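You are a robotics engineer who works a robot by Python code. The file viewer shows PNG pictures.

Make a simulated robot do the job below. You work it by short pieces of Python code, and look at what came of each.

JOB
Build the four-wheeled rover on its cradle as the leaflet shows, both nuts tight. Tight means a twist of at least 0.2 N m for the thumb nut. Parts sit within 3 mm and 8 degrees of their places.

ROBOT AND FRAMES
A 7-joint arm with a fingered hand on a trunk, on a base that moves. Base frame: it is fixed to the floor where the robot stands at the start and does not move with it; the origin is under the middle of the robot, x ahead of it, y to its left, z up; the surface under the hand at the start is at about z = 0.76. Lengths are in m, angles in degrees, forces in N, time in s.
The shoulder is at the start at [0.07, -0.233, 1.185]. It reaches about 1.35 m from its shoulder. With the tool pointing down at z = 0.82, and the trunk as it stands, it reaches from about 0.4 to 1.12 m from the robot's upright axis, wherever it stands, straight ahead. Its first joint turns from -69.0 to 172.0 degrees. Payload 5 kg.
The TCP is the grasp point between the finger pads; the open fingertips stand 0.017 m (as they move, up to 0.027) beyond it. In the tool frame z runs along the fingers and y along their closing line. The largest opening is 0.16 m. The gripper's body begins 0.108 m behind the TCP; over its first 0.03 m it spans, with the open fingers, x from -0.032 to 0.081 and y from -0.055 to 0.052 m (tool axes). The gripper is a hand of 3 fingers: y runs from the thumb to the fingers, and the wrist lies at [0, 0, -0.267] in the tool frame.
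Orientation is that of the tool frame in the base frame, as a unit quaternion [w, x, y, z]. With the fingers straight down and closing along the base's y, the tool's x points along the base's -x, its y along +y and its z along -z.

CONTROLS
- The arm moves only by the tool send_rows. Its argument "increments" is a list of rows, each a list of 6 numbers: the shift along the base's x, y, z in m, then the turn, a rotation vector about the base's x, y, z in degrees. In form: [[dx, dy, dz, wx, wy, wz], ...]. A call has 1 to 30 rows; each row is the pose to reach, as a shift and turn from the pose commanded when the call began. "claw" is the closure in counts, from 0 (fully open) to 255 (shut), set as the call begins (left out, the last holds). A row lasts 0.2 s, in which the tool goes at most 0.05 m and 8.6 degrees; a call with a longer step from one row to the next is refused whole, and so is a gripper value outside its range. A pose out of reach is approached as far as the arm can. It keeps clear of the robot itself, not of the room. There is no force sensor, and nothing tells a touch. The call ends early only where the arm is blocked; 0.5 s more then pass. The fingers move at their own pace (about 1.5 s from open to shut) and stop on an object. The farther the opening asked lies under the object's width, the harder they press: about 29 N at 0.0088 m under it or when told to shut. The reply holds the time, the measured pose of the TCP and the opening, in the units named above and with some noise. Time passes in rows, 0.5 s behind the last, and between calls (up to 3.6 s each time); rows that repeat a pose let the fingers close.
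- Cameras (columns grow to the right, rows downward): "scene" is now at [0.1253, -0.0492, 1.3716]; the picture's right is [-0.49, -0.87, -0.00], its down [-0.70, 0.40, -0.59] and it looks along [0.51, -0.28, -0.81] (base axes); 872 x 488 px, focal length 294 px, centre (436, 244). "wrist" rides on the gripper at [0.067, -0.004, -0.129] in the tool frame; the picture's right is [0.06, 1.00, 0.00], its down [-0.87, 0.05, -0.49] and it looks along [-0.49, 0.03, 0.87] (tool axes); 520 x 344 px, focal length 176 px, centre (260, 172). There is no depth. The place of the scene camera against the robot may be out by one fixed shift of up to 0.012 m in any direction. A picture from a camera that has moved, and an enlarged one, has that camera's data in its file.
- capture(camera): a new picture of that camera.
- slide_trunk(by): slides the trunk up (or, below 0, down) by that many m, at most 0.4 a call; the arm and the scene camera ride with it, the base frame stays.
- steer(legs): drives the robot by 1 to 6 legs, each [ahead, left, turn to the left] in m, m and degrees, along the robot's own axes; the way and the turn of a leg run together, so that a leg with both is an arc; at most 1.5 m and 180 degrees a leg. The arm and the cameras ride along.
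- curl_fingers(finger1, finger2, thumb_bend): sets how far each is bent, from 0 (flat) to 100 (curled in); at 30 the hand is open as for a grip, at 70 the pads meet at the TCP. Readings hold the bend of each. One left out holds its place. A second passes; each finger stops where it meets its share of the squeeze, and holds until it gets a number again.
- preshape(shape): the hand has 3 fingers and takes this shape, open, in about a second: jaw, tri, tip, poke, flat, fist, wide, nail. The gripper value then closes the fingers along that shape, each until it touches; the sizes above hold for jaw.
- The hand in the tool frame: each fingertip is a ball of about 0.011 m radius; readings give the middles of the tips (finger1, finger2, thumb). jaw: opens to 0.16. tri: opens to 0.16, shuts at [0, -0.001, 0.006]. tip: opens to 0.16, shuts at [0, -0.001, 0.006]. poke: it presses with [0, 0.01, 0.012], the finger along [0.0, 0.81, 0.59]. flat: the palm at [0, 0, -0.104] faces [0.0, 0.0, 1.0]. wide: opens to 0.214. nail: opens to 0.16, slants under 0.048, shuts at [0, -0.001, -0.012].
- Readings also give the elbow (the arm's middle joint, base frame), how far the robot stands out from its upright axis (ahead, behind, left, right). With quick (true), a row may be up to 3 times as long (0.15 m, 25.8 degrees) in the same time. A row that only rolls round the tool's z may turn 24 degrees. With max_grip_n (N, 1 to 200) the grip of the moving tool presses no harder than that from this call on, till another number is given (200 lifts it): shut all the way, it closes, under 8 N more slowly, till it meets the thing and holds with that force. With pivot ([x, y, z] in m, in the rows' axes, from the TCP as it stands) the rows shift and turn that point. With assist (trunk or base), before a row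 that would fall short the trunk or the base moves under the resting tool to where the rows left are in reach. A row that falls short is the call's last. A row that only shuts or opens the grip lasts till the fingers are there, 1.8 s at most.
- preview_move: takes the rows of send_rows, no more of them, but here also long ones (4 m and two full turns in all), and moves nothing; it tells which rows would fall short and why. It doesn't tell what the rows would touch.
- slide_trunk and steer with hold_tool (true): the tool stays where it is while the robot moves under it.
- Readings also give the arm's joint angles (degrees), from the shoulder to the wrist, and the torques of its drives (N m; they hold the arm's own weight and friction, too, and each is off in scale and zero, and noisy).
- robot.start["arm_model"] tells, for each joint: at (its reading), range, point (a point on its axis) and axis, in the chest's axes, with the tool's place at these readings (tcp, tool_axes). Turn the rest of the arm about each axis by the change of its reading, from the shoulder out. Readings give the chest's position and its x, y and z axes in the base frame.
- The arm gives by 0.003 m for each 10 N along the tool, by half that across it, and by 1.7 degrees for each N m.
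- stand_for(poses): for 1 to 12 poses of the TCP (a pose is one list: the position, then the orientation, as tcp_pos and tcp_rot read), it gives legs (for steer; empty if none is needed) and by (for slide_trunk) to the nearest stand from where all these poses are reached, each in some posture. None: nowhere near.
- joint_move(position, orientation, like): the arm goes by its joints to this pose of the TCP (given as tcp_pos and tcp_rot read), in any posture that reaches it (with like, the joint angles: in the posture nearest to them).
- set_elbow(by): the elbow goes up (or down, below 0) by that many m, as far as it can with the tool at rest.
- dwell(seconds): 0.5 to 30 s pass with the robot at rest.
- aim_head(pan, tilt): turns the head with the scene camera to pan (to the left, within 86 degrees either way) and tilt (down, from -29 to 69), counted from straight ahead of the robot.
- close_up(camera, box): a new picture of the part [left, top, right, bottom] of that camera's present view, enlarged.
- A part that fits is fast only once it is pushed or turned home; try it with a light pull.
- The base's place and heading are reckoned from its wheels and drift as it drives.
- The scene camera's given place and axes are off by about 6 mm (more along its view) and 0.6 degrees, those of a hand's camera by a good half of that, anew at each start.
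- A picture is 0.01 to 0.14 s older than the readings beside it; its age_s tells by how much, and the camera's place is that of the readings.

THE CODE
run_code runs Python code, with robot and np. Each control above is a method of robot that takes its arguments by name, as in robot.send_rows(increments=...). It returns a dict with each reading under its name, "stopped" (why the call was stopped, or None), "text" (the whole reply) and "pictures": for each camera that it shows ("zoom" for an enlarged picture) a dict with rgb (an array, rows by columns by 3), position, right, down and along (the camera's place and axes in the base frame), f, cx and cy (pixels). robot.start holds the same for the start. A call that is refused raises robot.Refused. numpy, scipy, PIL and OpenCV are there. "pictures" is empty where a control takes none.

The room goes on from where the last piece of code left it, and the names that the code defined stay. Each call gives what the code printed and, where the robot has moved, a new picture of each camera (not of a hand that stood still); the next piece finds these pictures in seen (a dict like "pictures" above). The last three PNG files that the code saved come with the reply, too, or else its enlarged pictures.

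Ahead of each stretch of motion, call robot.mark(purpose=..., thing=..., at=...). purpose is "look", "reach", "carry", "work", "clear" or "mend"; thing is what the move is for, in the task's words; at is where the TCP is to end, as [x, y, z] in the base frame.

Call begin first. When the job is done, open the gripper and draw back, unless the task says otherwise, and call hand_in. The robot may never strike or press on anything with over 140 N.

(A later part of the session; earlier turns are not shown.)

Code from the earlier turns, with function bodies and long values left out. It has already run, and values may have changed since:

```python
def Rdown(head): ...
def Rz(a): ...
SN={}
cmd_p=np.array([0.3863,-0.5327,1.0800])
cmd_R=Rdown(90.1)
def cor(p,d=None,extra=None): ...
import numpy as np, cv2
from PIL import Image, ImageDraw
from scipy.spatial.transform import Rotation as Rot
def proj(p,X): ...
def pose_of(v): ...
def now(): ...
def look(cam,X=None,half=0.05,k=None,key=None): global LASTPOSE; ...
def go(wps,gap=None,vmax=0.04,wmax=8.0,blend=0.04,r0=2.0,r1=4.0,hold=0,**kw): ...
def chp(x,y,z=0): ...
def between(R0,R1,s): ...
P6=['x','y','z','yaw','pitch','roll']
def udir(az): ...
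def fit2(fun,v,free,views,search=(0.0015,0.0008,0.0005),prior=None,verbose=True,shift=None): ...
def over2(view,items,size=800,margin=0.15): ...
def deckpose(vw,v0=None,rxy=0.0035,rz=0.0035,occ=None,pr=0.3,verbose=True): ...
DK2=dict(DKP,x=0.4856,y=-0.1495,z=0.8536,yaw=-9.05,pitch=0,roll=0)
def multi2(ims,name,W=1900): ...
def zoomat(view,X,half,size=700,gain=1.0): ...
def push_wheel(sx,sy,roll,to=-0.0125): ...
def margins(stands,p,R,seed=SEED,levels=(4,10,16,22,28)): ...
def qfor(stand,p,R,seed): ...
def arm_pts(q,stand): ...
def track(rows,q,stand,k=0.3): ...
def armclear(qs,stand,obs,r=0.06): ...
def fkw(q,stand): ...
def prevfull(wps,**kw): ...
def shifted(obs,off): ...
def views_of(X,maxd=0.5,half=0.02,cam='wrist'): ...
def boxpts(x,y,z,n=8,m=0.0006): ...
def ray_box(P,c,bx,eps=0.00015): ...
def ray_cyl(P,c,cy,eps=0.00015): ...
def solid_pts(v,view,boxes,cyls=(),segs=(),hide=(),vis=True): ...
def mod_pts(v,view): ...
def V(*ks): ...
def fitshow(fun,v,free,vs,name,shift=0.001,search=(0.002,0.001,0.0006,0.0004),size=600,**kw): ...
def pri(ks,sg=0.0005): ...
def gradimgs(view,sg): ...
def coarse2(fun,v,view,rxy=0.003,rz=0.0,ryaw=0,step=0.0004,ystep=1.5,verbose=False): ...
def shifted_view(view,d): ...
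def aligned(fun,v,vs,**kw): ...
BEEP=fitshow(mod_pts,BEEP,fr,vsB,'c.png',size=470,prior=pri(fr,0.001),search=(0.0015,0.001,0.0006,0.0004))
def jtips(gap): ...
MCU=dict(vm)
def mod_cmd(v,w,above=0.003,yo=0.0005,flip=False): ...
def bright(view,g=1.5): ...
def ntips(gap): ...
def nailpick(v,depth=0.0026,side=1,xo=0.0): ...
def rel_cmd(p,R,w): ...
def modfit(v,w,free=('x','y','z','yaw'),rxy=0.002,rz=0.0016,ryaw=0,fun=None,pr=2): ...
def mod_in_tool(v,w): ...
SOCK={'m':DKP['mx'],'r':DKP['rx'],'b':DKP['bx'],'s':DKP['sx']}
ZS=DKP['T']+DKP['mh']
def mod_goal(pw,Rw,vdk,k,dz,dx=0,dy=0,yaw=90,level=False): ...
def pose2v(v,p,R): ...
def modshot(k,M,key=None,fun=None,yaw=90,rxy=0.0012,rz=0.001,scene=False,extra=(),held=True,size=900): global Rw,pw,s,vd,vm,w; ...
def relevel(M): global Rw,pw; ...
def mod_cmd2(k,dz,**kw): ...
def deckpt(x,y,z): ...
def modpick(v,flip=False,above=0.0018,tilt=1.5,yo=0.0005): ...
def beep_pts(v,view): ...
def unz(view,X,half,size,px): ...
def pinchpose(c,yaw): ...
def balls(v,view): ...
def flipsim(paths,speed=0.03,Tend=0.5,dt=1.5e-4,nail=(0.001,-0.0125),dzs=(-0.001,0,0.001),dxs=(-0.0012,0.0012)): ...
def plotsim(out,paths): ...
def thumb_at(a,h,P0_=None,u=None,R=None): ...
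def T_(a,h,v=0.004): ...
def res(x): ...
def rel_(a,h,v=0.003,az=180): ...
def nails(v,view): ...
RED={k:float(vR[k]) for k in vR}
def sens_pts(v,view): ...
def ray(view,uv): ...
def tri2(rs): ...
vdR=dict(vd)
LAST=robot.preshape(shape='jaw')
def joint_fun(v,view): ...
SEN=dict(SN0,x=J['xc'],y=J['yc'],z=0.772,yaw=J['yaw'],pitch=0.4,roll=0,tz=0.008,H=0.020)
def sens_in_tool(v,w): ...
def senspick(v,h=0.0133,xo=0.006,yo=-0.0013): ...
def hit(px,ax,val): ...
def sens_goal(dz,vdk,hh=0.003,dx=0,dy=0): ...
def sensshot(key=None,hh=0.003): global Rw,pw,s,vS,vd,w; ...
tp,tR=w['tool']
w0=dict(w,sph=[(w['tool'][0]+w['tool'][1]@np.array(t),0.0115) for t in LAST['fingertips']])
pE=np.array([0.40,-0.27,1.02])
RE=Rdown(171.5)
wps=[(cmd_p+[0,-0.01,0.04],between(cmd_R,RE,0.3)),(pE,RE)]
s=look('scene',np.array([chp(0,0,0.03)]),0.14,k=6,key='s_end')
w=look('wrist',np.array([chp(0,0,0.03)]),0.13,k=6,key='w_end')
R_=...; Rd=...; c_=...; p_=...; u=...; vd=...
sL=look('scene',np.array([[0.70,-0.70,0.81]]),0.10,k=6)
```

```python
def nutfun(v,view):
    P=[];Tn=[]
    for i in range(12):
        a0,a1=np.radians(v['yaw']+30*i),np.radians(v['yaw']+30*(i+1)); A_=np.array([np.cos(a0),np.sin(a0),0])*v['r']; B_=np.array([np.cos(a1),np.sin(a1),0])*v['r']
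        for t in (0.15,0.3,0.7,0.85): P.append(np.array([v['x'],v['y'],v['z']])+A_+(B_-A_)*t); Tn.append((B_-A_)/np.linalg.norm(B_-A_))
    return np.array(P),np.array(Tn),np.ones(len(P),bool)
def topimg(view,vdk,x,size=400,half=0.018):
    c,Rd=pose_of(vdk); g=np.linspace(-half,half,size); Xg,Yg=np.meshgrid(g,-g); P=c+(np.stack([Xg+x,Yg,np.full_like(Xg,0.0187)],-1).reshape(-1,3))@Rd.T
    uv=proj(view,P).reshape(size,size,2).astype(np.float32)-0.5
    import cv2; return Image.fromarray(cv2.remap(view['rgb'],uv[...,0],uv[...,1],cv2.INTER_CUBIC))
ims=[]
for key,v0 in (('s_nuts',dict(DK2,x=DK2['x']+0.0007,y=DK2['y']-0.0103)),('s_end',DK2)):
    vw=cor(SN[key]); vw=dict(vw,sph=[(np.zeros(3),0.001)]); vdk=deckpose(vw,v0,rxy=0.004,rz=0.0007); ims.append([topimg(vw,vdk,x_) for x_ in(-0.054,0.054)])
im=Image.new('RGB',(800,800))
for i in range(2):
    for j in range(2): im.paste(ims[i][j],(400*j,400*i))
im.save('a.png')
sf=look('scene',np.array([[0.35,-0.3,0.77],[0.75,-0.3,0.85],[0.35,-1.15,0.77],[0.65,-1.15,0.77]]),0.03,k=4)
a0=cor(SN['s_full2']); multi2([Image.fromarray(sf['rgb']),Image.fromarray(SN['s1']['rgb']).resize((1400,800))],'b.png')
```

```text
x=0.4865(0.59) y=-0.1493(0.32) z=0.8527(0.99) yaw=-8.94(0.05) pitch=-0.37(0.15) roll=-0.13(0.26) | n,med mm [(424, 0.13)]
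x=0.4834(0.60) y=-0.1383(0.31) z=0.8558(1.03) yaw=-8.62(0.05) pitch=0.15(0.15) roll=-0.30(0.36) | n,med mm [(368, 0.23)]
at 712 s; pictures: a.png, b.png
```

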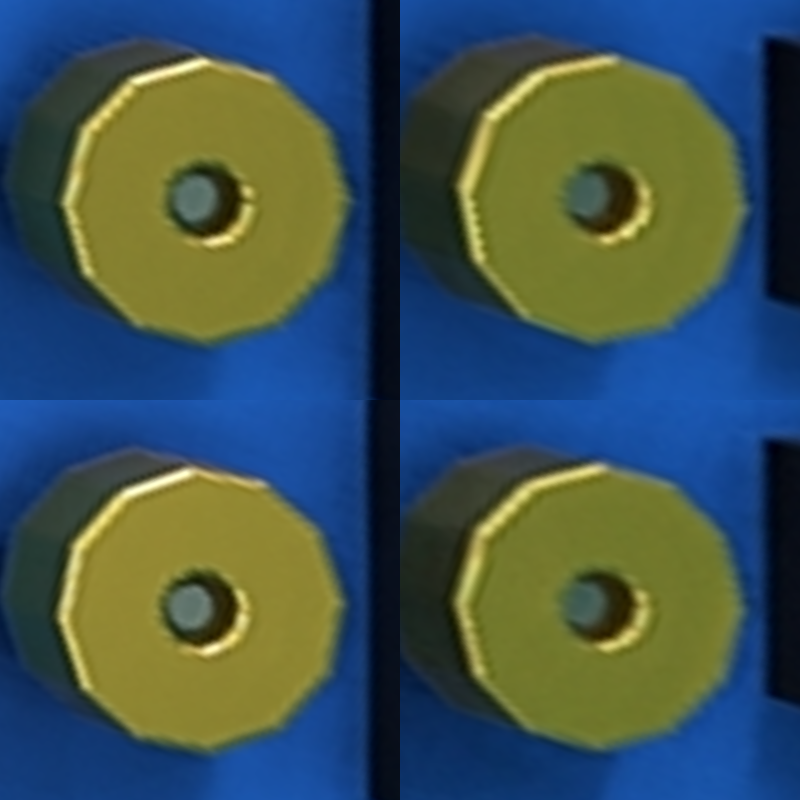

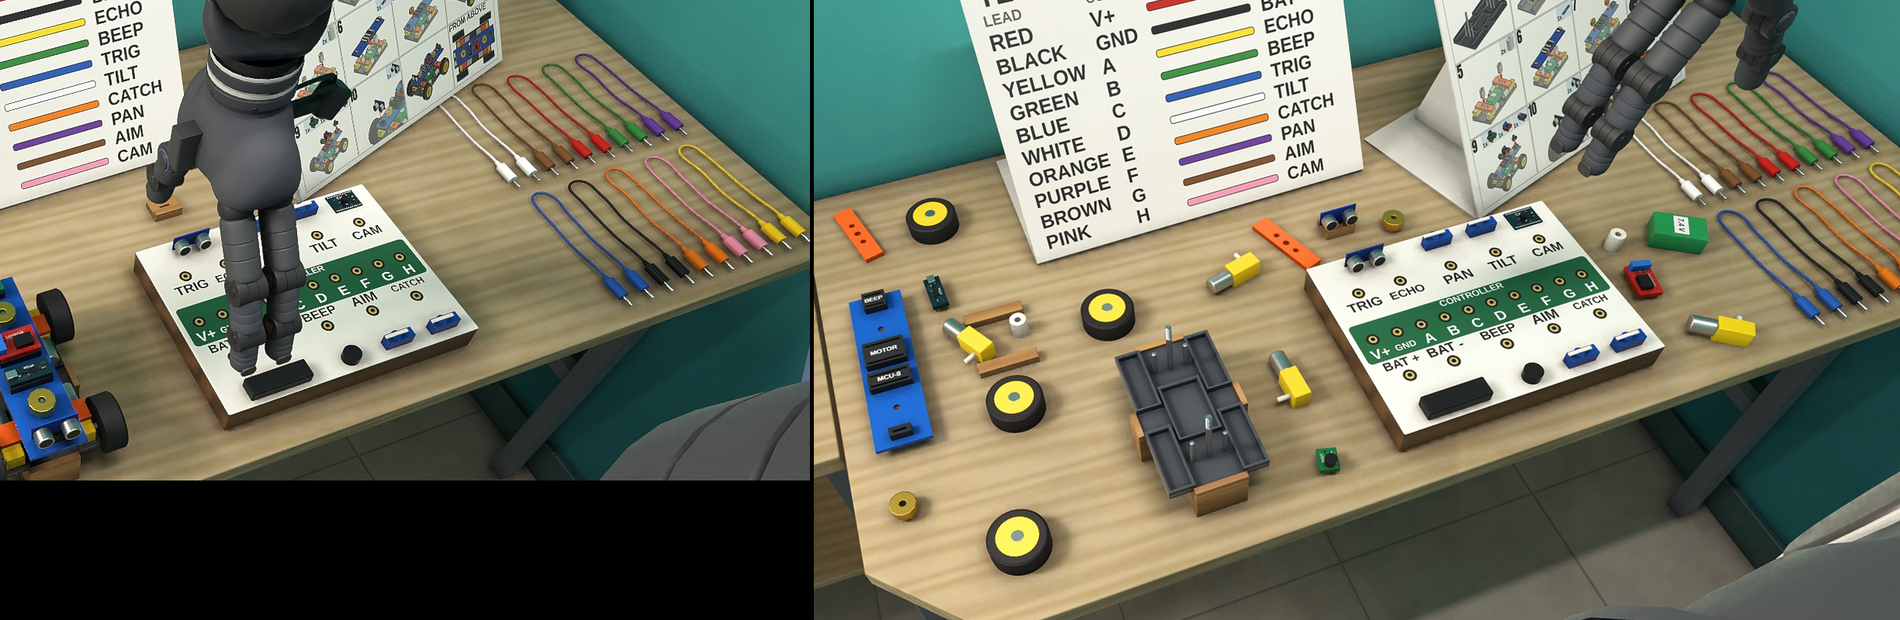

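Request:
hand_in()

```text
Handed in.
```

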